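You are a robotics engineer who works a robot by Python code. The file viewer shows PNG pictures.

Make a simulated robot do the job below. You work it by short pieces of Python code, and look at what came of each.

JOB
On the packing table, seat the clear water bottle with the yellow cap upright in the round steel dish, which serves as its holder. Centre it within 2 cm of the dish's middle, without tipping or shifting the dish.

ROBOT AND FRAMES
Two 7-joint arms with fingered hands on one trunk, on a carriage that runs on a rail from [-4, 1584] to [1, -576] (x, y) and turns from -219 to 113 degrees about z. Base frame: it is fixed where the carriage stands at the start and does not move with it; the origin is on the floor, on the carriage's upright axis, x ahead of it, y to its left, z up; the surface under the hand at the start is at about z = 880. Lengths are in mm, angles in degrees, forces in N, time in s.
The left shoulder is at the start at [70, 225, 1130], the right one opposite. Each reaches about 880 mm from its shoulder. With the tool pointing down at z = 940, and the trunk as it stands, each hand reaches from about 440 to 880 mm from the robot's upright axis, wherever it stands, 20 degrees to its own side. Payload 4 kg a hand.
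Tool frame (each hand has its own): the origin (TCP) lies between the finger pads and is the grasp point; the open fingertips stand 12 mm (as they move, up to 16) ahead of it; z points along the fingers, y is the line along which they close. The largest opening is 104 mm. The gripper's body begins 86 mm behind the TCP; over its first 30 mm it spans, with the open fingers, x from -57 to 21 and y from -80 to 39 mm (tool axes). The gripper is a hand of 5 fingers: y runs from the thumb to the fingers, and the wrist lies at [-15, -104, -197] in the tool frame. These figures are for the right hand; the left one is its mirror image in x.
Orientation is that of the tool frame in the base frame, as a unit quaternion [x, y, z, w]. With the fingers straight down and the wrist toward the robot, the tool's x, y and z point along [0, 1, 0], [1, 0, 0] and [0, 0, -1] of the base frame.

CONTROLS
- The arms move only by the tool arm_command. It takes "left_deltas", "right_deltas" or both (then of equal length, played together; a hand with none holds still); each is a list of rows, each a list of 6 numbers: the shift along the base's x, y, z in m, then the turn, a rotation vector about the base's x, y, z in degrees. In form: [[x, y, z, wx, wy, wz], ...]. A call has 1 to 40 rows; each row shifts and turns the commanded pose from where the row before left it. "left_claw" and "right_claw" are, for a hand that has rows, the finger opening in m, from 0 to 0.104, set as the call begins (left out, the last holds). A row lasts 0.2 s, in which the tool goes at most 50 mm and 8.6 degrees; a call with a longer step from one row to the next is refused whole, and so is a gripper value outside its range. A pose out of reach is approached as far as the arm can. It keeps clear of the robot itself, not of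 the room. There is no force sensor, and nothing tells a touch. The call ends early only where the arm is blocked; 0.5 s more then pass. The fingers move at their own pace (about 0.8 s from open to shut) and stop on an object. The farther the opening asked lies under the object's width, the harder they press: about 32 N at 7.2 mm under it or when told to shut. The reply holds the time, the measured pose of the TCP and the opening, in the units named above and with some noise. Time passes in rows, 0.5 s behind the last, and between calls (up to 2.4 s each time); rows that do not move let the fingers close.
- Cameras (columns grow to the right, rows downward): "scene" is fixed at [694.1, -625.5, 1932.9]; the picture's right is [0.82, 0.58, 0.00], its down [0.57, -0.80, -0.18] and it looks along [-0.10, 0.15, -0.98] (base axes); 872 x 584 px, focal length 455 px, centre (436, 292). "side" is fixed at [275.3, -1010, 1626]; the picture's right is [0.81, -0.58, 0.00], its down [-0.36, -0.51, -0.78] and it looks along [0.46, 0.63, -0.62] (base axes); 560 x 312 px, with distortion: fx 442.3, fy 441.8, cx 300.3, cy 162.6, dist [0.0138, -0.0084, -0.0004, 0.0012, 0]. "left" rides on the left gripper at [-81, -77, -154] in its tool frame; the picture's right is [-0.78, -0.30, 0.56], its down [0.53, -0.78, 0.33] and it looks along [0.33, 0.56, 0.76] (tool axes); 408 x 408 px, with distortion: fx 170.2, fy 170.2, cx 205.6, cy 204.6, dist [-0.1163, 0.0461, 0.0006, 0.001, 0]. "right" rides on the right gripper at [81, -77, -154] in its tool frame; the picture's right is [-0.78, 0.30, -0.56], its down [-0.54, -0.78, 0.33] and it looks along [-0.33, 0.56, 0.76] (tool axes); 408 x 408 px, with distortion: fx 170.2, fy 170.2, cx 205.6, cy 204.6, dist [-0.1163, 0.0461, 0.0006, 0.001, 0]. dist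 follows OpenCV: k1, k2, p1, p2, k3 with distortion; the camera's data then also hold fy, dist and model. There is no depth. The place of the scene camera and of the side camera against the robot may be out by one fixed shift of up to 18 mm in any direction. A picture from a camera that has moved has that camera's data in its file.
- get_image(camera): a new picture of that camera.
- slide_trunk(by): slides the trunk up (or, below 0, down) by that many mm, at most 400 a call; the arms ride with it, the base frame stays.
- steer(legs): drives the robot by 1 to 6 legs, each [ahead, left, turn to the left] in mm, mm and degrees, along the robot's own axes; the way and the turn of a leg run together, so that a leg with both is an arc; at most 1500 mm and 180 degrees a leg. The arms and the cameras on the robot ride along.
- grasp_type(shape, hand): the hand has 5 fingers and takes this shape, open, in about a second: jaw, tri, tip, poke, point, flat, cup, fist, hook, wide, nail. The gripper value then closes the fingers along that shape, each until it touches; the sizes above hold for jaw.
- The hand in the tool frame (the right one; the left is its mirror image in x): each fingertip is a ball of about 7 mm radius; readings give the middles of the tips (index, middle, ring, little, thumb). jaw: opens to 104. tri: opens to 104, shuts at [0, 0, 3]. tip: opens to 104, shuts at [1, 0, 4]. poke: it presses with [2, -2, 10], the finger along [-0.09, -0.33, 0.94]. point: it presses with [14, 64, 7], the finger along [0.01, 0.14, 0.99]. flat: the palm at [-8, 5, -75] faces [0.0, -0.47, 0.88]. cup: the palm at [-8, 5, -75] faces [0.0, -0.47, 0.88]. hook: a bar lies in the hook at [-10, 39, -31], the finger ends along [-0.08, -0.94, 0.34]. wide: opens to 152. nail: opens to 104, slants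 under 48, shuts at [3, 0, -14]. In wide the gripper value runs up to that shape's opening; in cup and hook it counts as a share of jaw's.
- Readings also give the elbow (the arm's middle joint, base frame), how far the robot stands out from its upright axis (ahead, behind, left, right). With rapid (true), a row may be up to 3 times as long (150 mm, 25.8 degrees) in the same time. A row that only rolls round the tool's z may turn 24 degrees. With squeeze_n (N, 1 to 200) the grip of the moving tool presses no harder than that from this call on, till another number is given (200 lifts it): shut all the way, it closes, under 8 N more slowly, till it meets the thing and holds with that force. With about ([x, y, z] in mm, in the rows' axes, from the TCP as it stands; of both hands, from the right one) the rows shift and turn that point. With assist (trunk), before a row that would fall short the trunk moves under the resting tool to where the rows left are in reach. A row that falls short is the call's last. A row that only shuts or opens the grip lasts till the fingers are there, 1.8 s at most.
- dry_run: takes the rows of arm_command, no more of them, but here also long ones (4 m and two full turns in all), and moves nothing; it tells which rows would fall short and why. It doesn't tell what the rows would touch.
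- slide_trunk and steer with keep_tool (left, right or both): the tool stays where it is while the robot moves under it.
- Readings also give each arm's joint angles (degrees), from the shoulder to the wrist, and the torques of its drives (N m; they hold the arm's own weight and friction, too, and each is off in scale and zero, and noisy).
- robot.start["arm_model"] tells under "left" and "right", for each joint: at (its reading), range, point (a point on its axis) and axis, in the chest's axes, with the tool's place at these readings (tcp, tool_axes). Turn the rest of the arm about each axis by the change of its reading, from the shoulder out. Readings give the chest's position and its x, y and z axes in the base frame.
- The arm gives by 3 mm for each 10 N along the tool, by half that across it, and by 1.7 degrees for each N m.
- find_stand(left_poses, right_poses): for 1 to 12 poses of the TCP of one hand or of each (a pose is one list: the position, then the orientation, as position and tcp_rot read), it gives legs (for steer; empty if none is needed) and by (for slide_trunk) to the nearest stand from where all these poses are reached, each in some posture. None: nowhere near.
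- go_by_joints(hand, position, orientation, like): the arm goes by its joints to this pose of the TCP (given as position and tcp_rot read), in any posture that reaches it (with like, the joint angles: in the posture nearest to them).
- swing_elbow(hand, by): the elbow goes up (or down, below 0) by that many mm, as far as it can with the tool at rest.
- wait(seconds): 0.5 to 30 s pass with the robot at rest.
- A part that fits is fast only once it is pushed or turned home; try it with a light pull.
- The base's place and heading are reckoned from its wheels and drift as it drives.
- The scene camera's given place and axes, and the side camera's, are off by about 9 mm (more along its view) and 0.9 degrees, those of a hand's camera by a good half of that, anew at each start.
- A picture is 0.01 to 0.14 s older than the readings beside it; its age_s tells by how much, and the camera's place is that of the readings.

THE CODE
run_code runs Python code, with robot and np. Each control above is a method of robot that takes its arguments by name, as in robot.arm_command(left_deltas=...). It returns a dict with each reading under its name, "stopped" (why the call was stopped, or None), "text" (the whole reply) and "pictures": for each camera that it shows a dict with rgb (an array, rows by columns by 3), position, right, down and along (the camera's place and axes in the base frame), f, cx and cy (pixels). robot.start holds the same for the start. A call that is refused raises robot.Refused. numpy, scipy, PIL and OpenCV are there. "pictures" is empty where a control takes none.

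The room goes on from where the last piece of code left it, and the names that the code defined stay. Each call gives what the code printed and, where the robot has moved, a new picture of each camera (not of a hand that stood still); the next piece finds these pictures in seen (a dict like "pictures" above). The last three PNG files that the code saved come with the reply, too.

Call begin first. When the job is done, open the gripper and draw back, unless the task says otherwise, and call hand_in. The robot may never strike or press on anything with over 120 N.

Request:
begin()

```text
The code runs in /workdir/runs/start0.
t: 0.0
left_position: [449.1, -42.8, 1133.0]
left_tcp_rot: [0.707, 0.707, -0.001, 0.001]
left_grip_width: 103.9
left_shape: jaw
left_fingertips: [[-5.7, 58.5, 3.2], [10.8, 58.5, 3.3], [27.8, 60.3, 0.3], [43.4, 56.8, -18.9], [-0.5, -59.2, 2.0]]
left_joint angles: [115.9, 13.8, -79.6, 107.2, -98.2, 100.5, -88.3]
left_joint torques: [15.93, 1.81, 6.74, -3.19, -0.84, -0.05, 0.0]
left_elbow: [368.3, 285.4, 1281.3]
right_position: [303.4, -382.3, 1199.3]
right_tcp_rot: [0.708, 0.707, 0.0, 0.0]
right_grip_width: 103.4
right_shape: jaw
right_fingertips: [[5.9, 57.8, 2.9], [-11.6, 59.4, 4.0], [-28.7, 59.8, -0.4], [-43.1, 56.6, -18.6], [0.3, -58.7, 2.2]]
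right_joint angles: [58.3, 97.4, 1.5, 124.7, -70.8, 104.4, -144.2]
right_joint torques: [4.1, 6.98, 5.45, -3.1, -0.41, -0.72, -0.05]
right_elbow: [44.8, -562.0, 1170.6]
trunk travel left (down, up): [-625.0, 315.0]
robot x, y, heading: [-3.8, 1.0, -0.1]
stands out: [525.0, 228.0, 1805.0, 796.0]
chest position: [-0.1, 0.2, 1130.3]
chest axes: [[1.0, 0.0, 0.0], [0.0, 1.0, 0.0], [0.0, 0.0, 1.0]]
at 0 s; pictures: scene, right, left, side
```

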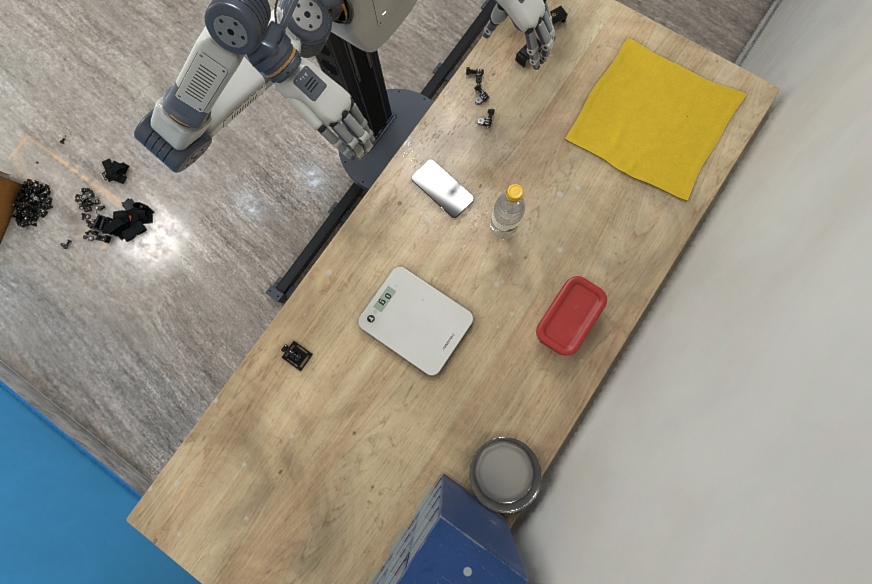

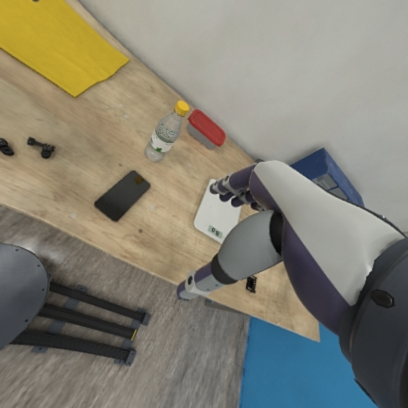

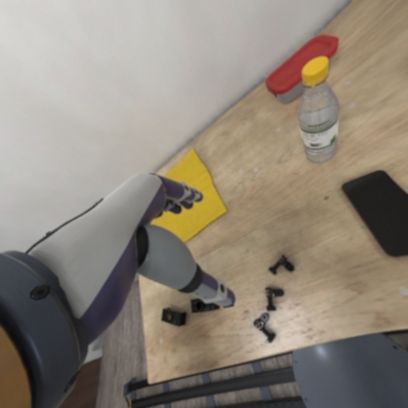

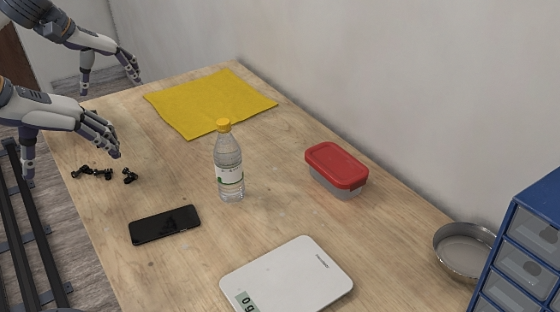

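```python
import json
from PIL import Image
import cv2
S=robot.start
for k,v in S.items():
    if k not in('pictures','text'): print(k, v)
for k,p in S['pictures'].items():
    print(k,{a:b for a,b in p.items() if a!='rgb'}, p['rgb'].shape)
def crop(p,box,scale,name):
    im=Image.fromarray(p['rgb']).crop(box)
    im=im.resize((im.width*scale,im.height*scale),Image.LANCZOS); im.save(name)
P=S['pictures']
crop(P['scene'],(400,410,600,584),5,'a.png')
crop(P['scene'],(460,160,560,260),8,'b.png')
crop(P['side'],(180,90,560,312),3,'c.png')
```

```text
stopped None
t 0.0
left_position [449.1, -42.8, 1133.0]
left_tcp_rot [0.707, 0.707, -0.001, 0.001]
left_grip_width 103.9
left_shape jaw
left_fingertips [[-5.7, 58.5, 3.2], [10.8, 58.5, 3.3], [27.8, 60.3, 0.3], [43.4, 56.8, -18.9], [-0.5, -59.2, 2.0]]
left_joint angles [115.9, 13.8, -79.6, 107.2, -98.2, 100.5, -88.3]
left_joint torques [15.93, 1.81, 6.74, -3.19, -0.84, -0.05, 0.0]
left_elbow [368.3, 285.4, 1281.3]
right_position [303.4, -382.3, 1199.3]
right_tcp_rot [0.708, 0.707, 0.0, 0.0]
right_grip_width 103.4
right_shape jaw
right_fingertips [[5.9, 57.8, 2.9], [-11.6, 59.4, 4.0], [-28.7, 59.8, -0.4], [-43.1, 56.6, -18.6], [0.3, -58.7, 2.2]]
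right_joint angles [58.3, 97.4, 1.5, 124.7, -70.8, 104.4, -144.2]
right_joint torques [4.1, 6.98, 5.45, -3.1, -0.41, -0.72, -0.05]
right_elbow [44.8, -562.0, 1170.6]
trunk travel left (down, up) [-625.0, 315.0]
robot x, y, heading [-3.8, 1.0, -0.1]
stands out [525.0, 228.0, 1805.0, 796.0]
chest position [-0.1, 0.2, 1130.3]
chest axes [[1.0, 0.0, 0.0], [0.0, 1.0, 0.0], [0.0, 0.0, 1.0]]
arm_model {'left': {'at': [115.9, 13.84, -79.57, 107.23, -98.15, 100.47, -88.33], 'range': [[-66.0, 170.0], [-23.0, 147.0], [-147.0, 147.0], [2.0, 144.0], [-164.0, 164.0], [-115.0, 115.0], [-172.0, 172.0]], 'point': [[70.0, 155.0, 0.0], [70.0, 225.0, 0.0], [159.1, 249.4, 43.3], [369.6, 287.2, 149.5], [373.5, 185.5, 172.3], [344.8, -28.4, 200.2], [377.9, -28.4, 156.2]], 'axis': [[0.0, -1.0, 0.0], [-0.4368, 0.0, 0.8996], [-0.8735, -0.2392, -0.4241], [0.4685, -0.1758, -0.8658], [0.1321, 0.9829, -0.128], [0.7983, -0.029, 0.6016], [-0.6018, 0.0001, 0.7986]], 'slides': [False, False, False, False, False, False, False], 'tcp': [449.2, -43.5, 2.9], 'tool_axes': [[-0.0001, 1.0, -0.0002], [1.0, 0.0001, 0.0], [0.0, -0.0002, -1.0]]}, 'right': {'at': [58.25, 97.37, 1.46, 124.68, -70.85, 104.44, -144.18], 'range': [[-66.0, 170.0], [-23.0, 147.0], [-147.0, 147.0], [2.0, 144.0], [-164.0, 164.0], [-115.0, 115.0], [-172.0, 172.0]], 'point': [[70.0, -155.0, 0.0], [70.0, -225.0, 0.0], [58.8, -326.2, 6.9], [43.0, -562.1, 40.2], [95.8, -520.4, 119.9], [199.5, -397.0, 266.1], [232.6, -397.0, 222.1]], 'axis': [[0.0, -1.0, 0.0], [-0.5261, 0.0, -0.8504], [-0.1091, -0.9917, 0.0675], [-0.8565, 0.1282, 0.5], [0.4769, 0.567, 0.6716], [-0.4675, 0.8107, -0.3524], [0.6019, -0.0001, -0.7986]], 'slides': [False, False, False, False, False, False, False], 'tcp': [304.0, -382.0, 68.8], 'tool_axes': [[-0.0001, 1.0, -0.0002], [1.0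, 0.0001, 0.0001], [0.0001, -0.0002, -1.0]]}}
scene {'position': array([ 694.1, -625.5, 1932.9]), 'right': array([0.8164, 0.5775, 0.    ]), 'down': array([ 0.5681, -0.8032, -0.1789]), 'along': array([-0.1033,  0.1461, -0.9839]), 'f': 455.1, 'cx': 436.0, 'cy': 292.0, 'age_s': 0.106} (584, 872, 3)
right {'position': array([ 227.3, -301.1, 1353.5]), 'right': array([ 0.2963, -0.7762,  0.5565]), 'down': array([-0.7767, -0.535 , -0.3325]), 'along': array([ 0.5558, -0.3337, -0.7613]), 'f': 170.2, 'cx': 205.6, 'cy': 204.6, 'fy': 170.2, 'dist': array([-0.1163,  0.0461,  0.0006,  0.001 ,  0.    ]), 'model': 'radial', 'age_s': 0.129} (408, 408, 3)
left {'position': array([ 373.2, -125.1, 1286. ]), 'right': array([-0.2968, -0.7762, -0.5563]), 'down': array([-0.7773,  0.5348, -0.3315]), 'along': array([ 0.5548,  0.334 , -0.762 ]), 'f': 170.2, 'cx': 205.6, 'cy': 204.6, 'fy': 170.2, 'dist': array([-0.1163,  0.0461,  0.0006,  0.001 ,  0.    ]), 'model': 'radial', 'age_s': 0.108} (408, 408, 3)
side {'position': array([  275.3, -1010. ,  1626. ]), 'right': array([ 0.8126, -0.5828,  0.    ]), 'down': array([-0.3641, -0.5077, -0.7808]), 'along': array([ 0.4551,  0.6345, -0.6248]), 'f': 442.3, 'cx': 300.3, 'cy': 162.6, 'fy': 441.8, 'dist': array([ 0.0138, -0.0084, -0.0004,  0.0012,  0.    ]), 'model': 'radial', 'age_s': 0.113} (312, 560, 3)
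at 0 s; pictures: a.png, b.png, c.png
```

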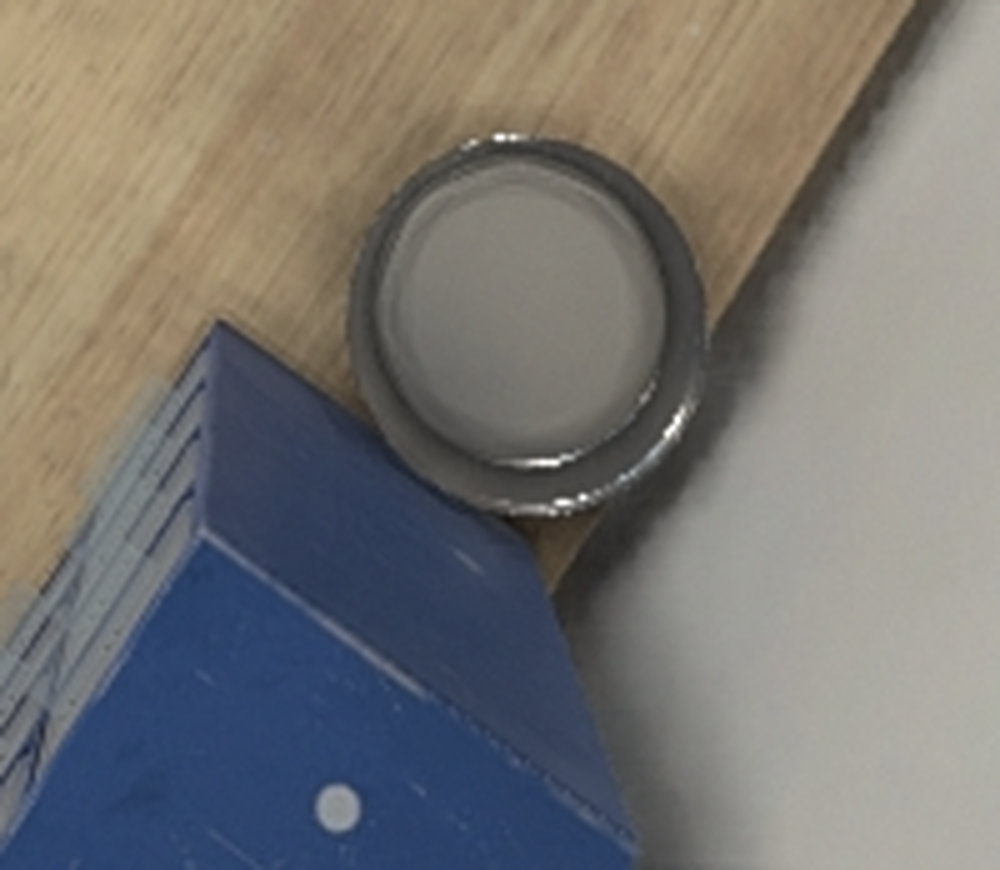

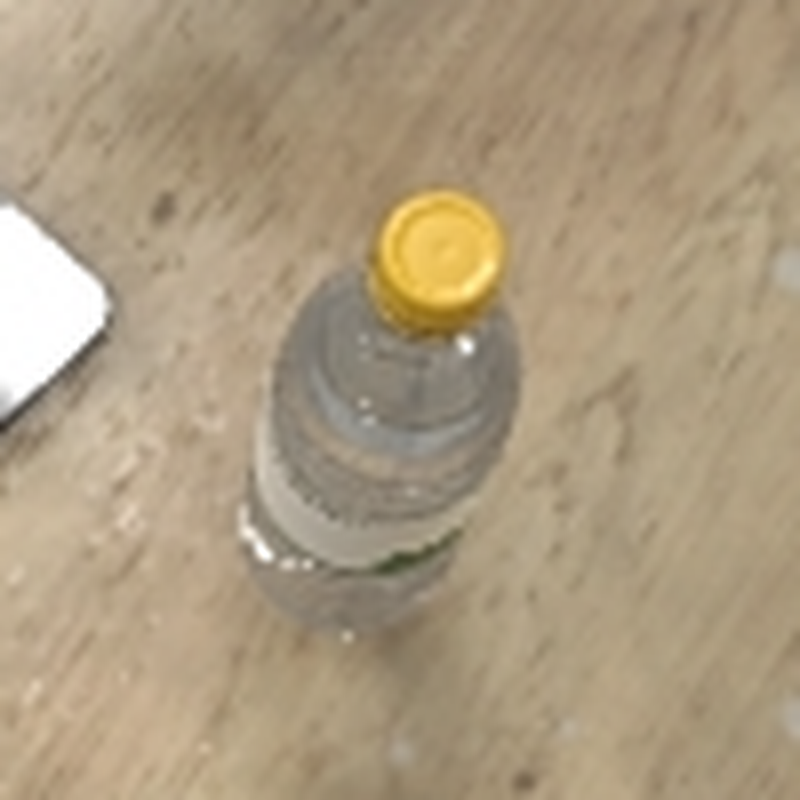

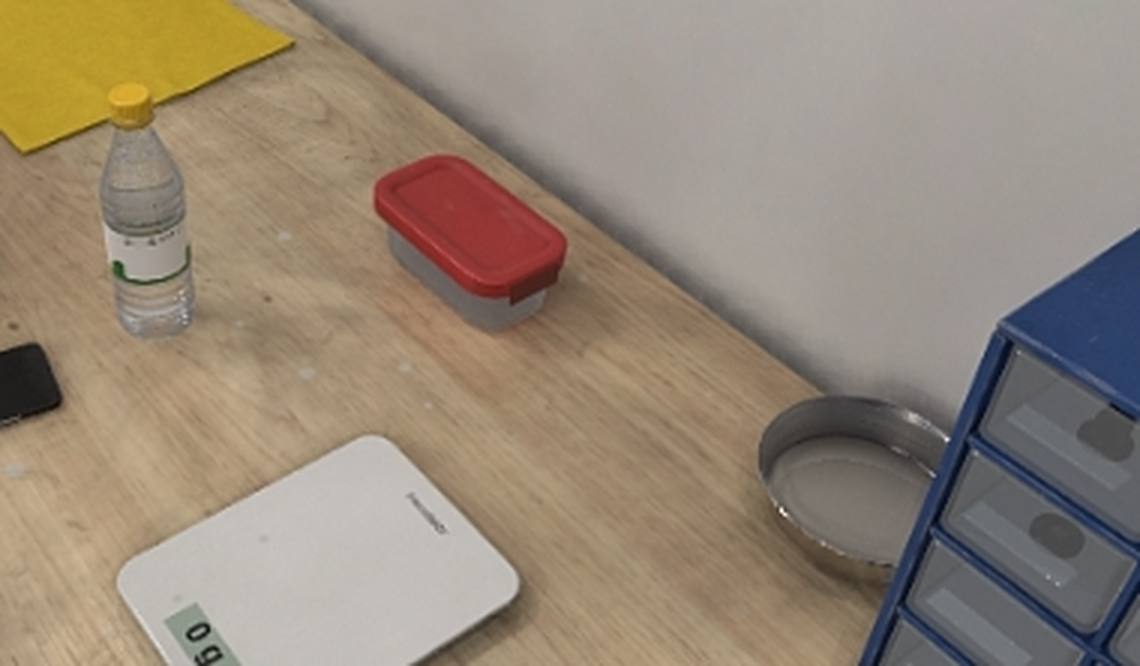

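```python
from scipy.spatial.transform import Rotation as R
from scipy.optimize import least_squares
def Kd(p):
    K=np.array([[p['f'],0,p['cx']],[0,p.get('fy',p['f']),p['cy']],[0,0,1.]])
    return K,np.array(p.get('dist',np.zeros(5)),float)
def Rc(p):
    M=np.array([p['right'],p['down'],p['along']],float)
    return M
def ray(p,uv):
    K,d=Kd(p)
    n=cv2.undistortPointsIter(np.array([[uv]],float),K,d,None,None,(3,100,1e-9))[0,0]
    v=Rc(p).T@np.array([n[0],n[1],1]); return np.array(p['position'],float),v/np.linalg.norm(v)
def proj(p,X):
    K,d=Kd(p); X=np.atleast_2d(np.array(X,float))
    c=(X-p['position'])@Rc(p).T
    return cv2.projectPoints(c,np.zeros(3),np.zeros(3),K,d)[0][:,0]
def onz(p,uv,z):
    o,v=ray(p,uv); return o+v*(z-o[2])/v[2]
def tri(obs):
    A=np.zeros((3,3));b=np.zeros(3)
    rs=[ray(p,uv) for p,uv in obs]
    for o,v in rs:
        M=np.eye(3)-np.outer(v,v);A+=M;b+=M@o
    X=np.linalg.solve(A,b)
    return X.round(1),[round(np.linalg.norm(np.cross(X-o,v)),1) for o,v in rs]
np.set_printoptions(suppress=True,precision=2,linewidth=160)
sc,sd,rt,lf=P['scene'],P['side'],P['right'],P['left']
print('cap top',tri([(sc,(460+442/8-.5,160+248/8-.5)),(sd,(180+130/3-.5,90+95/3-.5)),(rt,(183,104)),(lf,(315,64))]))
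print('cap top',tri([(sc,(460+442/8-.5,160+248/8-.5)),(sd,(180+130/3-.5,90+95/3-.5))]))
print('cloth corner',tri([(sc,(687,199)),(sd,(278,104)),(rt,(130,59)),(lf,(193,149))]))
print('cloth corner2',tri([(sc,(566,138)),(sd,(187,140)),(rt,(75,96)),(lf,(227,210))]))
for z in (880,):
  for n,uv in dict(tbl1=(127,519),tbl2=(779,89),tbledge=(545,471),tblfront=(365,197),cabfoot=(444,474),cabfoot2=(506,517),dishbot=(504.5,472),bot=(503.5,226)).items(): print(n,onz(sc,uv,z))
print('cab top corner',tri([(sc,(440.5,516.5)),(sd,(180+1001/3-.5,90+325/3-.5))]))
for z in (900,920,930,940): print(z,onz(sc,(400+528/5-.5,410+325/5-.5),z), np.linalg.norm(onz(sc,(400+348/5,410+325/5),z)-onz(sc,(400+708/5,410+325/5),z)))
```

```text
cap top (array([ 607.6, -263. , 1105.3]), [np.float64(13.0), np.float64(4.7), np.float64(5.0), np.float64(13.2)])
cap top (array([ 614.3, -244.4, 1087.2]), [np.float64(0.3), np.float64(0.3)])
cloth corner (array([939.4,  36.9, 889.7]), [np.float64(25.5), np.float64(9.3), np.float64(8.2), np.float64(22.9)])
cloth corner2 (array([615.2,  11.5, 891.9]), [np.float64(19.4), np.float64(6.1), np.float64(4.2), np.float64(18.9)])
tbl1 [  326.91 -1259.94   880.  ]
tbl2 [995.26 468.77 880.  ]
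tbledge [1009.37 -656.96  880.  ]
tblfront [ 305.61 -376.7   880.  ]
cabfoot [ 832.01 -790.06  880.  ]
cabfoot2 [ 991.74 -784.73  880.  ]
dishbot [ 937.97 -710.02  880.  ]
bot [ 623.1  -242.75  880.  ]
cab top corner (array([ 825.8, -799.3, 1163.7]), [np.float64(1.8), np.float64(1.8)])
900 [ 937.22 -711.9   900.  ] 154.77122117402712
920 [ 932.51 -710.23  920.  ] 151.77439241666374
930 [ 930.16 -709.4   930.  ] 150.2759780379822
940 [ 927.8  -708.56  940.  ] 148.77756365930057
at 0 s; pictures: none, as the robot has not moved
```

```python
def side_R(h,pitch=0):
    h=np.radians(h)
    z=np.array([np.cos(h),np.sin(h),0]);x=np.array([0,0,1.]);y=np.cross(z,x)
    M=R.from_matrix(np.array([x,y,z]).T)
    return M*R.from_euler('y',-pitch,degrees=True)
print(side_R(0,15).as_matrix())
def pose(p,Rr): return [float(a) for a in p]+[float(a) for a in Rr.as_quat()]
for hp,hd in((0,-25),(20,-25),(-20,-25),(0,-40),(0,-10)):
    ps=[pose((615,-255,995),side_R(hp)),pose((615,-255,1100),side_R(hp)),pose((935,-710,1100),side_R(hd)),pose((935,-710,1000),side_R(hd))]
    r=robot.find_stand(right_poses=ps)
    print(hp,hd,r['text'])
# own kinematic model
AM=S['arm_model']
def fk(hand,q):
    m=AM[hand];Rm=np.eye(3);t=np.zeros(3);pts=[]
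    for i in range(7):
        p=np.array(m['point'][i]);a=np.array(m['axis'][i]);a=a/np.linalg.norm(a)
        pts.append(Rm@p+t)
        Ri=R.from_rotvec(a*np.radians(q[i]-m['at'][i])).as_matrix()
        t=t+Rm@(p-Ri@p);Rm=Rm@Ri
    return Rm@np.array(m['tcp'])+t,Rm@np.array(m['tool_axes']).T,np.array(pts)
print(fk('right',[0,0,0,0,0,0,0]))
```

```text
[[ 0.26  0.    0.97]
 [ 0.   -1.    0.  ]
 [ 0.97  0.   -0.26]]
0 -25 legs: [[1.1, -447.6, 0.0], [0.0, 0.0, 60.0]]
by: -100.0
20 -25 legs: [[1.1, -447.6, 0.0], [0.0, 0.0, 60.0]]
by: -100.0
-20 -25 legs: [[1.1, -447.6, 0.0], [0.0, 0.0, 60.0]]
by: -100.0
0 -40 legs: [[0.9, -372.6, 0.0], [0.0, 0.0, 60.0]]
by: -100.0
0 -10 legs: [[1.1, -450.9, 0.0], [0.0, 0.0, 60.0]]
by: -100.0
(array([  34.74, -209.98, -880.4 ]), array([[ 0. ,  0.8, -0.6],
       [ 1. , -0. ,  0. ],
       [ 0. , -0.6, -0.8]]), array([[  70.  , -155.  ,    0.  ],
       [  70.  , -225.  ,    0.  ],
       [  69.99, -225.06, -102.05],
       [  90.03, -224.99, -339.97],
       [  69.97, -224.97, -442.33],
       [  69.92, -224.99, -659.94],
       [  69.96, -225.02, -715.  ]]))
at 0 s; pictures: scene, side
```

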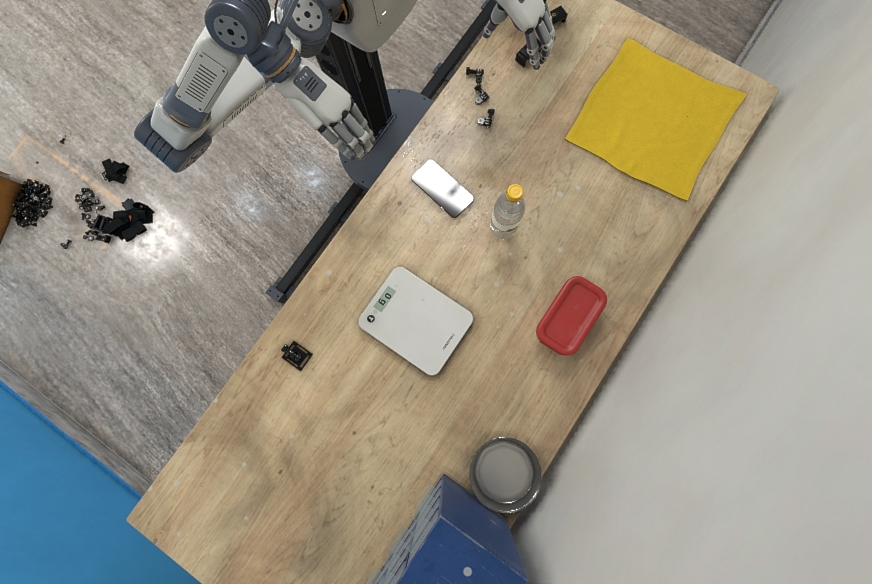

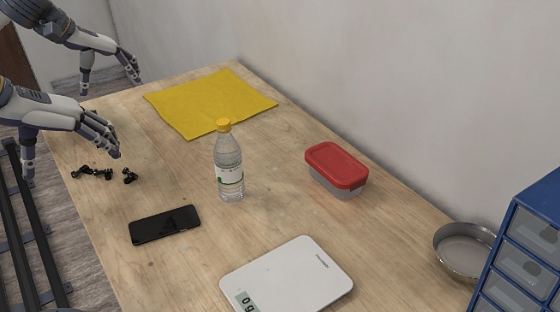

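```python
def chestT(y,hd,z=1130.3): return np.array([0,y,z]),R.from_euler('z',hd,degrees=True).as_matrix()
def ik(hand,p,Rr,ch,q0,ez=None):
    c,C=ch; rng=np.array(AM[hand]['range'])
    def f(q):
        t,M,pts=fk(hand,q)
        e=np.r_[(C@t+c-p),300*R.from_matrix(C@M@Rr.as_matrix().T).as_rotvec(),0.003*(q-q0)]
        if ez is not None: e=np.r_[e,0.05*((C@pts[3]+c)[2]-ez)]
        return e
    s=least_squares(f,np.clip(q0,rng[:,0]+1,rng[:,1]-1),bounds=(rng[:,0],rng[:,1]))
    t,M,pts=fk(hand,s.x)
    return s.x,np.linalg.norm(s.fun[:6]),pts@C.T+c
q0=np.array(S['right_joint angles'])
for (y,hd,z) in((-540,45,1130),(-540,45,1250),(-540,30,1200)):
  print(y,hd,z)
  for p,h in(((515,-255,995),0),((615,-255,995),0),((615,-255,995),20),((935,-710,1000),-25),((935,-710,1000),-40)):
    for ez in(1000,1100):
      q,e,pts=ik('right',np.array(p),side_R(h),chestT(y,hd,z),np.array([30,40,0,90,0,0,0.]),ez)
      print(p,h,q.round(0),round(e,1),pts[3].round(0),pts[5].round(0))
```

```text
-540 45 1130
(515, -255, 995) 0 [ 28. -23. -22.  80.  73. 107. -26.] 0.2 [ 226. -435.  866.] [ 318. -150.  980.]
(515, -255, 995) 0 [ 28. -23. -22.  80.  73. 107. -26.] 0.4 [ 226. -435.  866.] [ 318. -150.  980.]
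(615, -255, 995) 0 [ 36. -23.  -5.  71.  72.  94. -20.] 0.2 [ 256. -412.  891.] [ 418. -150.  980.]
(615, -255, 995) 0 [ 36. -23.  -5.  71.  72.  94. -20.] 0.5 [ 256. -412.  891.] [ 418. -150.  980.]
(615, -255, 995) 20 [ 23. -23.  -6.  92.  80.  70. -29.] 0.2 [ 213. -455.  851.] [ 394. -224.  980.]
(615, -255, 995) 20 [ 23. -23.  -6.  92.  80.  70. -29.] 0.3 [ 213. -455.  851.] [ 394. -224.  980.]
(935, -710, 1000) -25 [66. 11. 72. 47. 32. 52.  1.] 0.0 [ 482. -494. 1000.] [ 800. -532.  985.]
(935, -710, 1000) -25 [ 86.  13. 118.  47. -34.  53.  28.] 0.0 [ 505. -484. 1100.] [ 800. -532.  985.]
(935, -710, 1000) -40 [72. 29. 33.  8. 67. 87.  9.] 11.0 [ 532. -575. 1055.] [ 838. -507.  988.]
(935, -710, 1000) -40 [73. 29. 42.  6. 57. 87.  9.] 10.9 [ 533. -577. 1058.] [ 838. -507.  988.]
-540 45 1250
(515, -255, 995) 0 [ 23. -23. -17.  65.  76. 107.  -5.] 0.0 [ 210. -452.  972.] [ 318. -150.  980.]
(515, -255, 995) 0 [ 23. -23. -17.  65.  76. 107.  -5.] 0.2 [ 210. -452.  973.] [ 318. -150.  980.]
(615, -255, 995) 0 [ 33. -23.   2.  55.  70.  94.   0.] 0.0 [ 249. -422. 1000.] [ 418. -150.  980.]
(615, -255, 995) 0 [ 34. -23.   2.  55.  70.  94.   0.] 0.3 [ 249. -422. 1000.] [ 418. -150.  980.]
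(615, -255, 995) 20 [ 18. -23.  -1.  78.  71.  67.  -8.] 0.0 [ 195. -475.  958.] [ 394. -224.  980.]
(615, -255, 995) 20 [ 18. -23.  -1.  78.  71.  67.  -8.] 0.2 [ 195. -475.  958.] [ 394. -224.  980.]
(935, -710, 1000) -25 [52. 28. 20. 19. 85. 74. 15.] 1.1 [ 500. -592. 1083.] [ 799. -532.  985.]
(935, -710, 1000) -25 [59. 23. 71. 16. 29. 67. 20.] 0.0 [ 503. -569. 1100.] [ 800. -532.  985.]
(935, -710, 1000) -40 [63. 27. 66.  7. 38. 82. 19.] 39.6 [ 517. -580. 1122.] [ 807. -516. 1003.]
(935, -710, 1000) -40 [63. 27. 72.  7. 32. 82. 19.] 39.6 [ 517. -581. 1123.] [ 807. -516. 1004.]
-540 30 1200
(515, -255, 995) 0 [ 35. -23. -45.  58.  96. 115.  -9.] 14.2 [ 262. -480.  955.] [ 319. -166.  979.]
(515, -255, 995) 0 [ 35. -23. -45.  58.  96. 115.  -9.] 14.2 [ 262. -480.  955.] [ 319. -166.  979.]
(615, -255, 995) 0 [ 50. -23. -41.  36. 109. 109.   3.] 0.1 [ 313. -452. 1013.] [ 418. -151.  980.]
(615, -255, 995) 0 [ 56. -19. -60.  35. 132. 115.   7.] 0.4 [ 341. -457. 1030.] [ 418. -150.  980.]
(615, -255, 995) 20 [ 27. -23. -24.  68.  85.  77. -13.] 0.1 [ 238. -500.  932.] [ 394. -224.  980.]
(615, -255, 995) 20 [ 27. -23. -24.  68.  85.  77. -12.] 0.3 [ 239. -500.  932.] [ 394. -224.  980.]
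(935, -710, 1000) -25 [68. 12. 34.  8. 59. 73. 15.] 18.8 [ 485. -617. 1091.] [ 780. -540.  993.]
(935, -710, 1000) -25 [69. 12. 58.  7. 33. 72. 16.] 18.8 [ 486. -618. 1093.] [ 780. -540.  993.]
(935, -710, 1000) -40 [71. 11. 60.  7. 35. 83. 14.] 61.8 [ 486. -610. 1101.] [ 782. -527. 1008.]
(935, -710, 1000) -40 [71. 11. 61.  7. 35. 83. 14.] 61.8 [ 487. -611. 1101.] [ 782. -527. 1008.]
at 0 s; pictures: none, as the robot has not moved
```

```python
for (y,hd,z) in((-550,45,1200),(-550,35,1200),(-550,45,1260)):
  print(y,hd,z)
  for p,h in(((565,-342,995),60),((615,-255,995),60),((615,-255,1150),60),((935,-710,1120),0),((935,-710,1000),0),((935,-710,1000),-10),((800,-680,1000),0)):
    for ez in(1100,):
      q,e,pts=ik('right',np.array(p),side_R(h),chestT(y,hd,z),np.array([30,40,0,90,0,0,0.]),ez)
      print(p,h,q.round(0),round(e,1),pts[3].round(0),pts[5].round(0))
```

```text
-550 45 1200
(565, -342, 995) 60 [ -9. -23.  10. 125. -23. -20.  90.] 0.1 [  97. -588.  886.] [ 376. -461.  980.]
(615, -255, 995) 60 [  7. -23.  10. 108. -41. -20. 104.] 0.1 [ 159. -526.  891.] [ 426. -374.  980.]
(615, -255, 1150) 60 [ 22. -23.   6. 120. -33. -46.  89.] 0.2 [ 212. -471.  917.] [ 426. -373. 1135.]
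(935, -710, 1120) 0 [ 73.   1.  84.  77.  42.   5. -24.] 0.0 [ 458. -450. 1100.] [ 738. -605. 1105.]
(935, -710, 1000) 0 [ 74.   5. 107.  67. -64.  21.  75.] 0.0 [ 472. -468. 1100.] [ 738. -605.  985.]
(935, -710, 1000) -10 [ 74.   7. 106.  58. -31.  31.  43.] 0.0 [ 476. -474. 1100.] [ 759. -573.  985.]
(800, -680, 1000) 0 [ 74. -17. 109. 100. -90.  21. 109.] 0.0 [ 376. -380. 1100.] [ 603. -575.  985.]
-550 35 1200
(565, -342, 995) 60 [ -6. -23.  -1. 118. -27. -20.  93.] 0.0 [  99. -593.  887.] [ 376. -461.  980.]
(615, -255, 995) 60 [  9. -23.  -1. 100. -50. -21. 115.] 0.1 [ 168. -544.  895.] [ 426. -374.  980.]
(615, -255, 1150) 60 [ 23. -23.  -6. 111. -37. -46.  97.] 0.2 [ 225. -503.  921.] [ 426. -373. 1135.]
(935, -710, 1120) 0 [ 72.  -7.  78.  69.  29.  12. -10.] 0.0 [ 439. -489. 1100.] [ 738. -605. 1105.]
(935, -710, 1000) 0 [ 74.  -3. 103.  57. -47.  25.  56.] 0.0 [ 454. -509. 1100.] [ 738. -605.  985.]
(935, -710, 1000) -10 [ 74.  -0. 103.  46. -25.  39.  34.] 0.0 [ 464. -524. 1100.] [ 759. -573.  985.]
(800, -680, 1000) 0 [ 42. -23.  62.  93.  62.  16. -20.] 0.5 [ 300. -472.  968.] [ 603. -576.  985.]
-550 45 1260
(565, -342, 995) 60 [-11. -23.  12. 116. -28.  -9.  98.] 0.1 [  88. -598.  948.] [ 376. -461.  980.]
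(615, -255, 995) 60 [  5. -23.  13. 100. 122.  11. -57.] 0.1 [ 151. -535.  948.] [ 426. -374.  980.]
(615, -255, 1150) 60 [ 15. -23.   7. 117. -34. -36.  93.] 0.1 [ 186. -497.  962.] [ 426. -374. 1135.]
(935, -710, 1120) 0 [ 61.   3.  79.  73.  47.  10. -16.] 0.0 [ 445. -474. 1100.] [ 738. -605. 1105.]
(935, -710, 1000) 0 [ 62.   7. 100.  57. -38.  23.  61.] 0.0 [ 460. -495. 1100.] [ 738. -605.  985.]
(935, -710, 1000) -10 [62.  9. 97. 47. -9. 36. 35.] 0.0 [ 467. -506. 1100.] [ 759. -573.  985.]
(800, -680, 1000) 0 [ 62. -16. 104.  92. -67.  19.  96.] 0.0 [ 360. -400. 1100.] [ 603. -575.  985.]
at 0 s; pictures: none, as the robot has not moved
```

```python
for (y,hd,z) in((-550,45,1200),(-550,35,1200)):
  print(y,hd,z)
  for p,h in(((565,-342,995),60),((615,-255,995),60),((615,-255,995),75),((615,-255,1150),60),((935,-710,1120),0),((935,-710,1000),0),((935,-710,1000),-10),((800,-680,1000),0)):
    for ez in(1050,):
      q,e,pts=ik('right',np.array(p),side_R(h),chestT(y,hd,z),np.array([30,60,-50,90,0,30,30.]),ez)
      print(p,h,q.round(0),round(e,1),pts[3].round(0),pts[5].round(0))
```

```text
-550 45 1200
(565, -342, 995) 60 [ 43.  55. -83. 125. 141.  93.  10.] 0.0 [ 501. -747. 1050.] [ 376. -461.  980.]
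(615, -255, 995) 60 [  7. -23.  10. 108. 140.  20. -76.] 0.1 [ 159. -526.  891.] [ 426. -374.  980.]
(615, -255, 995) 75 [ 10. -23.  21. 110.  23. -28.  44.] 0.1 [ 171. -518.  892.] [ 463. -418.  980.]
(615, -255, 1150) 60 [ 22. -23.   6. 120. -33. -46.  89.] 0.2 [ 212. -471.  917.] [ 426. -374. 1135.]
(935, -710, 1120) 0 [ 27.  59. -11.  77. 151.  77. -12.] 0.0 [ 484. -793. 1050.] [ 738. -605. 1105.]
(935, -710, 1000) 0 [ 29.  60. -33.  67. 153.  77.  10.] 0.0 [ 485. -791. 1050.] [ 738. -605.  985.]
(935, -710, 1000) -10 [ 39.  55. -40.  58. 154.  85.  10.] 0.0 [ 500. -751. 1050.] [ 759. -573.  985.]
(800, -680, 1000) 0 [  7.  65. -23. 100. 154. 101.  10.] 0.0 [ 449. -849. 1050.] [ 603. -575.  985.]
-550 35 1200
(565, -342, 995) 60 [ -6. -23.  -0. 118. 153.  20. -87.] 0.0 [  99. -593.  887.] [ 376. -461.  980.]
(615, -255, 995) 60 [  9. -23.  -1. 100. -50. -21. 115.] 0.1 [ 168. -544.  895.] [ 426. -374.  980.]
(615, -255, 995) 75 [ 11. -23.   9. 102.  17. -24.  50.] 0.1 [ 179. -541.  896.] [ 463. -418.  980.]
(615, -255, 1150) 60 [ 23. -23.  -6. 111. -37. -46.  97.] 0.2 [ 225. -503.  921.] [ 426. -373. 1135.]
(935, -710, 1120) 0 [ 62.  -4.  61.  69.  69.  21. -35.] 0.0 [ 435. -516. 1050.] [ 738. -605. 1105.]
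(935, -710, 1000) 0 [63. -4. 83. 57. -4. 20. 31.] 0.0 [ 436. -518. 1050.] [ 738. -605.  985.]
(935, -710, 1000) -10 [63. -0. 77. 46. 15. 38. 16.] 0.0 [ 447. -535. 1050.] [ 759. -573.  985.]
(800, -680, 1000) 0 [ 42. -23.  62.  93.  62.  16. -20.] 0.3 [ 300. -472.  968.] [ 603. -576.  985.]
at 0 s; pictures: none, as the robot has not moved
```

```python
last=dict(S)
def show(r,hand='right'):
    global last
    last=r
    print('t',r['t'],'stopped',r['stopped'])
    for k in (hand+'_position',hand+'_tcp_rot',hand+'_grip_width',hand+'_joint angles',hand+'_joint torques',hand+'_elbow','robot x, y, heading','chest position'):
        print(' ',k,r.get(k))
r=robot.slide_trunk(by=70);show(r)
rows=[[-0.05/10,0.29/10,0.04/10,0,0,0]]*10
print(robot.dry_run(left_deltas=rows)['text'])
r=robot.arm_command(left_deltas=rows);show(r,'left')
r=robot.steer(legs=[[0,0,40]]);show(r);print(r['text'])
```

```text
t 1.5 stopped None
  right_position [303.8, -380.9, 1268.1]
  right_tcp_rot [0.708, 0.707, 0.0, 0.0]
  right_grip_width 103.4
  right_joint angles [57.5, 97.4, 2.2, 124.6, -70.8, 104.4, -144.2]
  right_joint torques [3.49, 7.88, 5.71, -3.26, -0.35, -0.75, -0.07]
  right_elbow [41.5, -561.9, 1238.0]
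  robot x, y, heading [-3.8, 1.0, -0.1]
  chest position [1.2, 0.2, 1198.4]
every row is in reach
left fingertips at the last pose, as now bent (base frame): [[457.0, 241.0, 1240.0], [458.0, 258.0, 1239.0], [459.0, 275.0, 1243.0], [456.0, 290.0, 1262.0], [340.0, 247.0, 1241.0]]
t 4.1 stopped None
  left_position [399.0, 244.5, 1242.4]
  left_tcp_rot [0.707, 0.707, -0.001, 0.001]
  left_grip_width 103.9
  left_joint angles [120.9, 65.6, -71.6, 127.2, -84.2, 101.7, -118.2]
  left_joint torques [9.22, -4.37, 5.01, -4.15, -0.79, -0.33, 0.03]
  left_elbow [200.7, 527.2, 1286.7]
  robot x, y, heading [-3.8, 1.0, -0.1]
  chest position [0.6, 0.1, 1200.8]
t 6.4 stopped None
  right_position [476.1, -104.3, 1268.9]
  right_tcp_rot [0.43, 0.903, 0.0, 0.0]
  right_grip_width 103.4
  right_joint angles [59.1, 96.7, 1.0, 124.8, -71.2, 105.0, -143.9]
  right_joint torques [4.82, 6.46, 5.09, -2.96, -0.45, -0.66, -0.03]
  right_elbow [390.7, -406.2, 1239.9]
  robot x, y, heading [-0.0, -2.1, 39.2]
  chest position [0.6, 0.3, 1200.8]
t: 6.4
left_position: [155.2, 440.8, 1243.7]
left_tcp_rot: [0.43, 0.903, 0.0, 0.001]
left_grip_width: 103.9
left_shape: jaw
left_fingertips: [[-5.7, 58.5, 3.2], [10.8, 58.5, 3.3], [27.8, 60.3, 0.3], [43.4, 56.8, -18.9], [-0.5, -59.2, 2.0]]
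left_joint angles: [120.9, 65.6, -71.6, 127.2, -84.1, 101.7, -118.2]
left_joint torques: [10.14, -4.52, 4.97, -4.21, -0.72, -0.33, 0.0]
left_elbow: [-175.3, 536.2, 1288.9]
right_position: [476.1, -104.3, 1268.9]
right_tcp_rot: [0.43, 0.903, 0.0, 0.0]
right_grip_width: 103.4
right_shape: jaw
right_fingertips: [[5.9, 57.8, 2.9], [-11.6, 59.4, 4.0], [-28.7, 59.8, -0.4], [-43.1, 56.6, -18.6], [0.3, -58.7, 2.2]]
right_joint angles: [59.1, 96.7, 1.0, 124.8, -71.2, 105.0, -143.9]
right_joint torques: [4.82, 6.46, 5.09, -2.96, -0.45, -0.66, -0.03]
right_elbow: [390.7, -406.2, 1239.9]
trunk travel left (down, up): [-696.0, 244.0]
robot x, y, heading: [-0.0, -2.1, 39.2]
stands out: [1234.0, 599.0, 1482.0, 698.0]
chest position: [0.6, 0.3, 1200.8]
chest axes: [[0.7756, 0.6312, 0.0], [-0.6312, 0.7756, 0.0004], [0.0002, -0.0004, 1.0]]
at 6 s; pictures: scene, right, left, side
```

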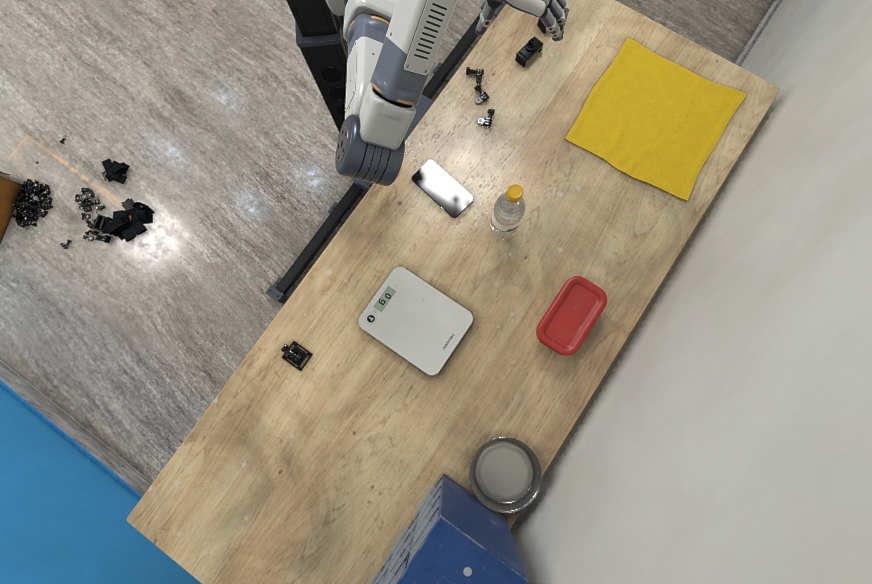

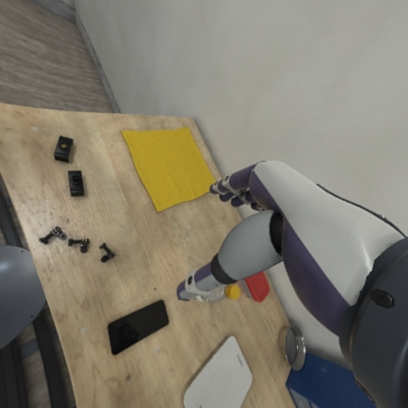

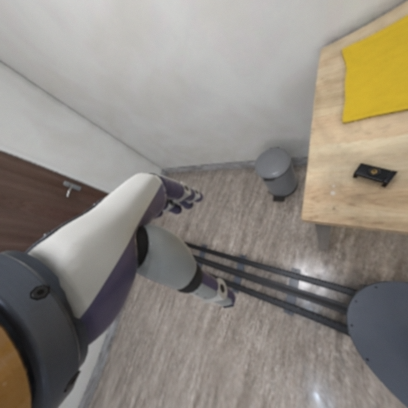

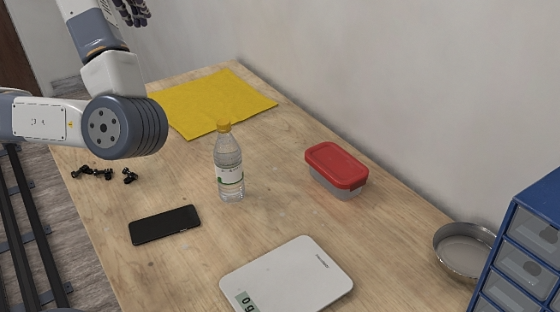

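```python
h=np.radians(39.2)
r=robot.steer(legs=[[-548*np.sin(h),-548*np.cos(h),0]]);show(r);print(r['left_position'])
```

```text
t 10.2 stopped None
  right_position [478.4, -642.6, 1268.6]
  right_tcp_rot [0.425, 0.905, 0.0, 0.0]
  right_grip_width 103.4
  right_joint angles [59.1, 96.7, 1.0, 124.8, -71.2, 105.0, -143.9]
  right_joint torques [3.52, 7.06, 5.69, -3.08, -0.43, -0.68, -0.06]
  right_elbow [394.1, -947.1, 1239.2]
  robot x, y, heading [-0.8, -545.3, 39.7]
  chest position [1.8, -543.3, 1200.3]
[150.5, -100.2, 1243.2]
at 10 s; pictures: scene, right, left, side
```

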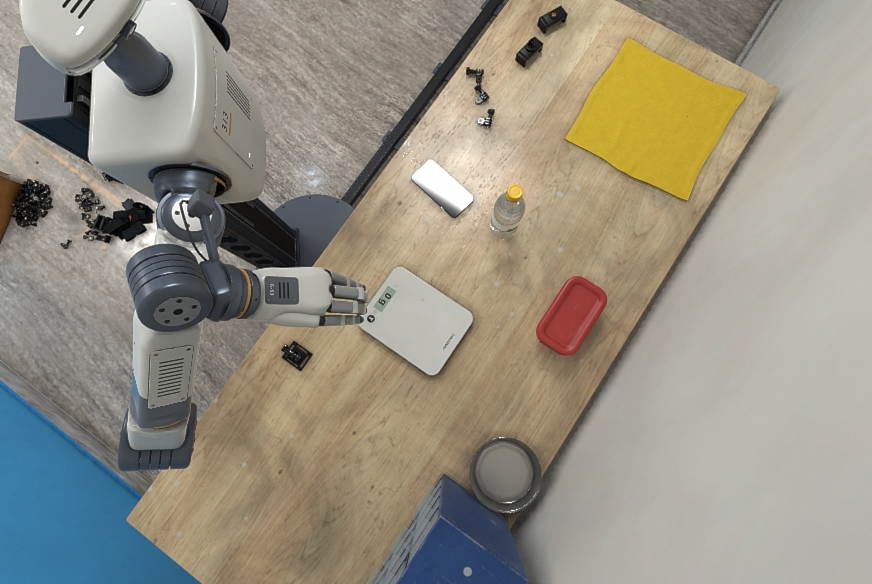

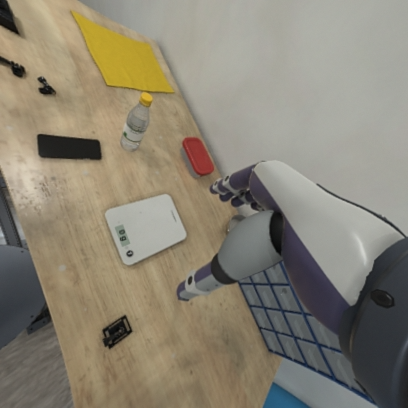

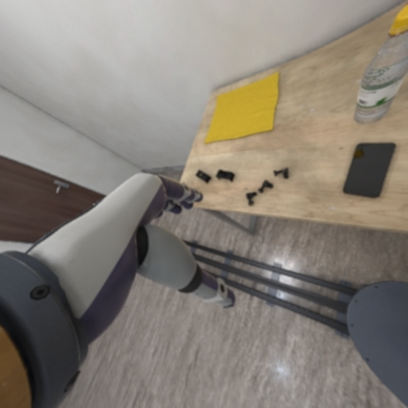

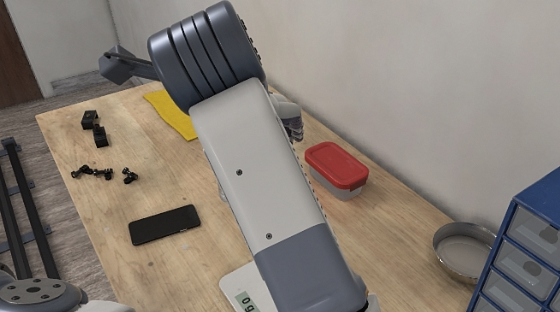

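```python
views=[]
def keep(name,r=None,cam='right'):
    g=robot.get_image(camera=cam)
    p=g['pictures'][cam]
    views.append(dict(name=name,cam=cam,p=p,pos=g.get(cam+'_position'),rot=g.get(cam+'_tcp_rot')))
    return g
g=keep('top0'); print(g.keys()); print(g['text'])
keep('left0',cam='left')
def chest_now(r): return np.array(r['chest position']),np.array(r['chest axes']).T
ch=chest_now(last)
qn=np.array(last['right_joint angles'])
t,M,pts=fk('right',qn);print(ch[1]@t+ch[0])
for p,h in(((620,-520,1230),45),((598,-353,995),80),((615,-255,995),80),((615,-255,1100),80),((750,-600,1100),40),((935,-710,1100),5),((935,-710,1000),5),((935,-710,1000),-5),((835,-710,1000),0)):
    for ez in(1030,1100,1170):
      q,e,pts=ik('right',np.array(p),side_R(h),ch,np.array([45,60,-50,100,140,70,10.]),ez)
      print(p,h,q.round(0),round(e,1),pts[3].round(0),pts[5].round(0))
```

```text
dict_keys(['stopped', 'text', 'taken', 'pictures'])
taken
[ 479.75 -643.22 1268.83]
(620, -520, 1230) 45 [  38.  -23.   31.  144.  164.   71. -121.] 17.8 [ 282. -443.  962.] [ 422. -576. 1217.]
(620, -520, 1230) 45 [  38.  -23.   31.  144.  164.   71. -122.] 17.8 [ 282. -443.  962.] [ 422. -577. 1218.]
(620, -520, 1230) 45 [  38.  -23.   31.  144.  164.   71. -122.] 17.8 [ 282. -443.  962.] [ 422. -577. 1218.]
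(598, -353, 995) 80 [ 19.  60. -49. 119. 136.  46.   9.] 0.0 [ 438. -845. 1030.] [ 461. -529.  980.]
(598, -353, 995) 80 [ 50.  66. -87. 119. 135.  58.  24.] 0.0 [ 486. -825. 1100.] [ 461. -529.  980.]
(598, -353, 995) 80 [  84.   61. -128.  119.  138.   69.   38.] 0.0 [ 521. -780. 1170.] [ 461. -529.  980.]
(615, -255, 995) 80 [ 43.  48. -70. 106. 141.  52.   9.] 0.0 [ 484. -748. 1030.] [ 478. -431.  980.]
(615, -255, 995) 80 [ 65.  50. -98. 106. 144.  61.  24.] 0.0 [ 520. -725. 1100.] [ 478. -431.  980.]
(615, -255, 995) 80 [  86.   44. -125.  106.  149.   70.   38.] 0.0 [ 538. -682. 1170.] [ 478. -431.  980.]
(615, -255, 1100) 80 [ 42.  47. -52. 116. 161.  52. -15.] 0.0 [ 484. -747. 1030.] [ 478. -431. 1085.]
(615, -255, 1100) 80 [ 61.  53. -76. 116. 160.  57.   2.] 0.0 [ 515. -749. 1100.] [ 478. -431. 1085.]
(615, -255, 1100) 80 [  83.   53. -103.  116.  160.   62.   17.] 0.0 [ 532. -735. 1170.] [ 478. -431. 1085.]
(750, -600, 1100) 40 [ 126.   93. -147.  123.  160.   70.   18.] 0.6 [ 419. -931. 1182.] [ 532. -647. 1085.]
(750, -600, 1100) 40 [ 126.   93. -147.  123.  160.   70.   18.] 0.3 [ 419. -931. 1183.] [ 532. -647. 1085.]
(750, -600, 1100) 40 [ 126.   93. -147.  123.  160.   70.   18.] 0.0 [ 420. -931. 1183.] [ 532. -647. 1085.]
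(935, -710, 1100) 5 [ 31.  53. -13.  76. 148.  69. -13.] 0.0 [ 466. -798. 1030.] [ 729. -623. 1085.]
(935, -710, 1100) 5 [ 45.  65. -45.  76. 162.  75.   2.] 0.0 [ 484. -829. 1100.] [ 729. -623. 1085.]
(935, -710, 1100) 5 [ 48.  66. -50.  76. 164.  76.   4.] 0.1 [ 486. -831. 1110.] [ 729. -623. 1085.]
(935, -710, 1000) 5 [ 31.  54. -30.  66. 147.  69.   7.] 0.0 [ 465. -799. 1030.] [ 729. -623.  985.]
(935, -710, 1000) 5 [ 51.  63. -69.  66. 164.  75.  20.] 0.0 [ 493. -809. 1096.] [ 729. -623.  985.]
(935, -710, 1000) 5 [ 51.  63. -69.  66. 164.  75.  20.] 0.1 [ 493. -809. 1096.] [ 729. -623.  985.]
(935, -710, 1000) -5 [ 39.  49. -35.  59. 146.  78.   6.] 0.0 [ 481. -760. 1030.] [ 748. -589.  985.]
(935, -710, 1000) -5 [ 53.  56. -65.  59. 164.  83.  17.] 0.0 [ 502. -771. 1081.] [ 748. -589.  985.]
(935, -710, 1000) -5 [ 53.  56. -65.  59. 164.  83.  17.] 0.1 [ 502. -771. 1081.] [ 748. -589.  985.]
(835, -710, 1000) 0 [ 16.  59. -26.  91. 150.  90.   6.] 0.0 [ 435. -849. 1030.] [ 638. -605.  985.]
(835, -710, 1000) 0 [ 36.  69. -58.  91. 164.  96.  19.] 0.0 [ 467. -854. 1095.] [ 638. -605.  985.]
(835, -710, 1000) 0 [ 36.  69. -59.  91. 164.  96.  19.] 0.2 [ 468. -854. 1096.] [ 638. -606.  985.]
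at 10 s; pictures: none, as the robot has not moved
```

```python
for p,h in(((680,-480,1200),60),((598,-353,995),80),((615,-255,995),80),((615,-255,1100),80),((780,-550,1100),40),((935,-710,1100),5),((935,-710,1000),5),((935,-710,1000),-5),((835,-710,1000),0)):
    for ez in(1130,1200):
      q,e,pts=ik('right',np.array(p),side_R(h),ch,np.array([75,60,-90,100,-10,-70,-155.]),ez)
      print(p,h,q.round(0),round(e,1),pts[3].round(0),pts[5].round(0))
```

```text
(680, -480, 1200) 60 [ 141.   86. -147.  133.   -5.  -62. -172.] 4.9 [ 442. -910. 1218.] [ 491. -595. 1181.]
(680, -480, 1200) 60 [ 141.   86. -147.  133.   -5.  -62. -172.] 4.9 [ 443. -909. 1218.] [ 491. -595. 1181.]
(598, -353, 995) 80 [  66.   65. -106.  119.  -44.  -63. -150.] 0.0 [ 503. -809. 1130.] [ 461. -529.  980.]
(598, -353, 995) 80 [  94.   55. -141.  119.  -40.  -74. -136.] 0.0 [ 530. -752. 1200.] [ 461. -529.  980.]
(615, -255, 995) 80 [  75.   48. -110.  106.  -34.  -65. -150.] 0.0 [ 530. -710. 1130.] [ 478. -431.  980.]
(615, -255, 995) 80 [  93.   39. -136.  106.  -28.  -73. -135.] 0.0 [ 540. -656. 1200.] [ 478. -431.  980.]
(615, -255, 1100) 80 [  71.   54.  -88.  116.  -20.  -59. -172.] 0.0 [ 524. -745. 1130.] [ 478. -431. 1085.]
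(615, -255, 1100) 80 [  92.   52. -114.  116.  -19.  -64. -157.] 0.0 [ 536. -725. 1200.] [ 478. -431. 1085.]
(780, -550, 1100) 40 [  26.   78.  -41.  115.  -18.  -70. -172.] 0.0 [ 449. -893. 1132.] [ 562. -597. 1085.]
(780, -550, 1100) 40 [  97.   81. -119.  115.  -15.  -74. -159.] 0.0 [ 468. -881. 1200.] [ 562. -597. 1085.]
(935, -710, 1100) 5 [  57.   69.  -64.   76.  -12.  -77. -172.] 0.0 [ 491. -833. 1132.] [ 729. -623. 1085.]
(935, -710, 1100) 5 [  93.   69. -116.   76.    2.  -78. -158.] 0.0 [ 505. -821. 1200.] [ 729. -623. 1085.]
(935, -710, 1000) 5 [  66.   64.  -93.   66.   -7.  -76. -152.] 0.0 [ 506. -802. 1130.] [ 729. -623.  985.]
(935, -710, 1000) 5 [  94.   56. -145.   66.   14.  -75. -134.] 0.0 [ 530. -753. 1200.] [ 729. -623.  985.]
(935, -710, 1000) -5 [  70.   57.  -99.   59.    1.  -84. -153.] 0.0 [ 520. -762. 1130.] [ 748. -589.  985.]
(935, -710, 1000) -5 [  93.   48. -147.   59.   28.  -80. -136.] 0.0 [ 538. -710. 1195.] [ 748. -589.  985.]
(835, -710, 1000) 0 [  56.   71.  -84.   91.   -8.  -97. -154.] 0.0 [ 483. -846. 1130.] [ 638. -606.  985.]
(835, -710, 1000) 0 [  95.   66. -137.   91.    9.  -97. -137.] 0.0 [ 512. -807. 1200.] [ 638. -606.  985.]
at 10 s; pictures: none, as the robot has not moved
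```

```python
def cur(hand='right'): return np.array(last[hand+'_position'],float),R.from_quat(last[hand+'_tcp_rot'])
def rows_to(p,Rr,step=35,astep=6,start=None,hand='right',smooth=False):
    p0,R0=start if start is not None else cur(hand)
    d=np.array(p,float)-p0; w=np.degrees((Rr*R0.inv()).as_rotvec())
    n=int(max(1,np.ceil(np.linalg.norm(d)/step),np.ceil(np.linalg.norm(w)/astep)))
    if smooth:
        wt=np.r_[0.3,0.65,np.ones(max(n-1,0)),0.65,0.3]
    else: wt=np.ones(n)
    wt=wt/wt.sum()
    return [[float(a) for a in np.r_[d/1000*k,w*k]] for k in wt]
def move(p,Rr,hand='right',step=35,astep=6,smooth=False,dry=True,quiet=False,**kw):
    global last
    rows=rows_to(p,Rr,step,astep,hand=hand,smooth=smooth)
    if dry:
        d=robot.dry_run(**{hand+'_deltas':rows})
        if not d['text'].startswith('every row is in reach'):
            print('DRY:',d['text']); raise RuntimeError('dry run short')
    r=robot.arm_command(**{hand+'_deltas':rows},**kw)
    if quiet:
        last=r; print(r['stopped'],r[hand+'_position'],r[hand+'_joint angles'],r[hand+'_elbow'],r[hand+'_grip_width'])
    else: show(r,hand)
    return r
def down_R(h):
    return R.from_euler('z',h,degrees=True)*R.from_quat([2**-.5,2**-.5,0,0])
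def keep(name,cam='right'):
    robot.wait(seconds=0.5)
    g=robot.get_image(camera=cam)
    p=g['pictures'][cam]
    views.append(dict(name=name,cam=cam,p=p))
    return p
r=robot.slide_trunk(by=50);show(r)
move((650,-650,1240),down_R(-10),quiet=True); p1=keep('v1')
move((720,-560,1190),down_R(-45),quiet=True); p2=keep('v2')
Image.fromarray(np.hstack([p1['rgb'],p2['rgb']])).resize((1632,816),Image.LANCZOS).save('a.png')
```

```text
t 11.5 stopped None
  right_position [479.8, -642.6, 1318.7]
  right_tcp_rot [0.425, 0.905, 0.0, 0.0]
  right_grip_width 103.4
  right_joint angles [59.3, 96.8, 0.7, 124.8, -71.1, 104.9, -144.0]
  right_joint torques [3.52, 7.46, 5.78, -3.28, -0.35, -0.76, -0.08]
  right_elbow [394.0, -948.7, 1286.9]
  robot x, y, heading [-0.8, -545.4, 39.7]
  chest position [2.4, -543.2, 1249.6]
None [649.7, -650.2, 1240.2] [14.0, 111.6, 5.9, 113.8, -97.6, 88.0, -108.0] [390.3, -923.1, 1379.5] 103.3
None [717.7, -560.1, 1190.9] [-31.6, 136.1, 24.5, 91.3, -86.9, 86.6, -71.1] [458.8, -756.6, 1454.9] 103.3
at 17 s; pictures: scene, right, left, side, a.png
```

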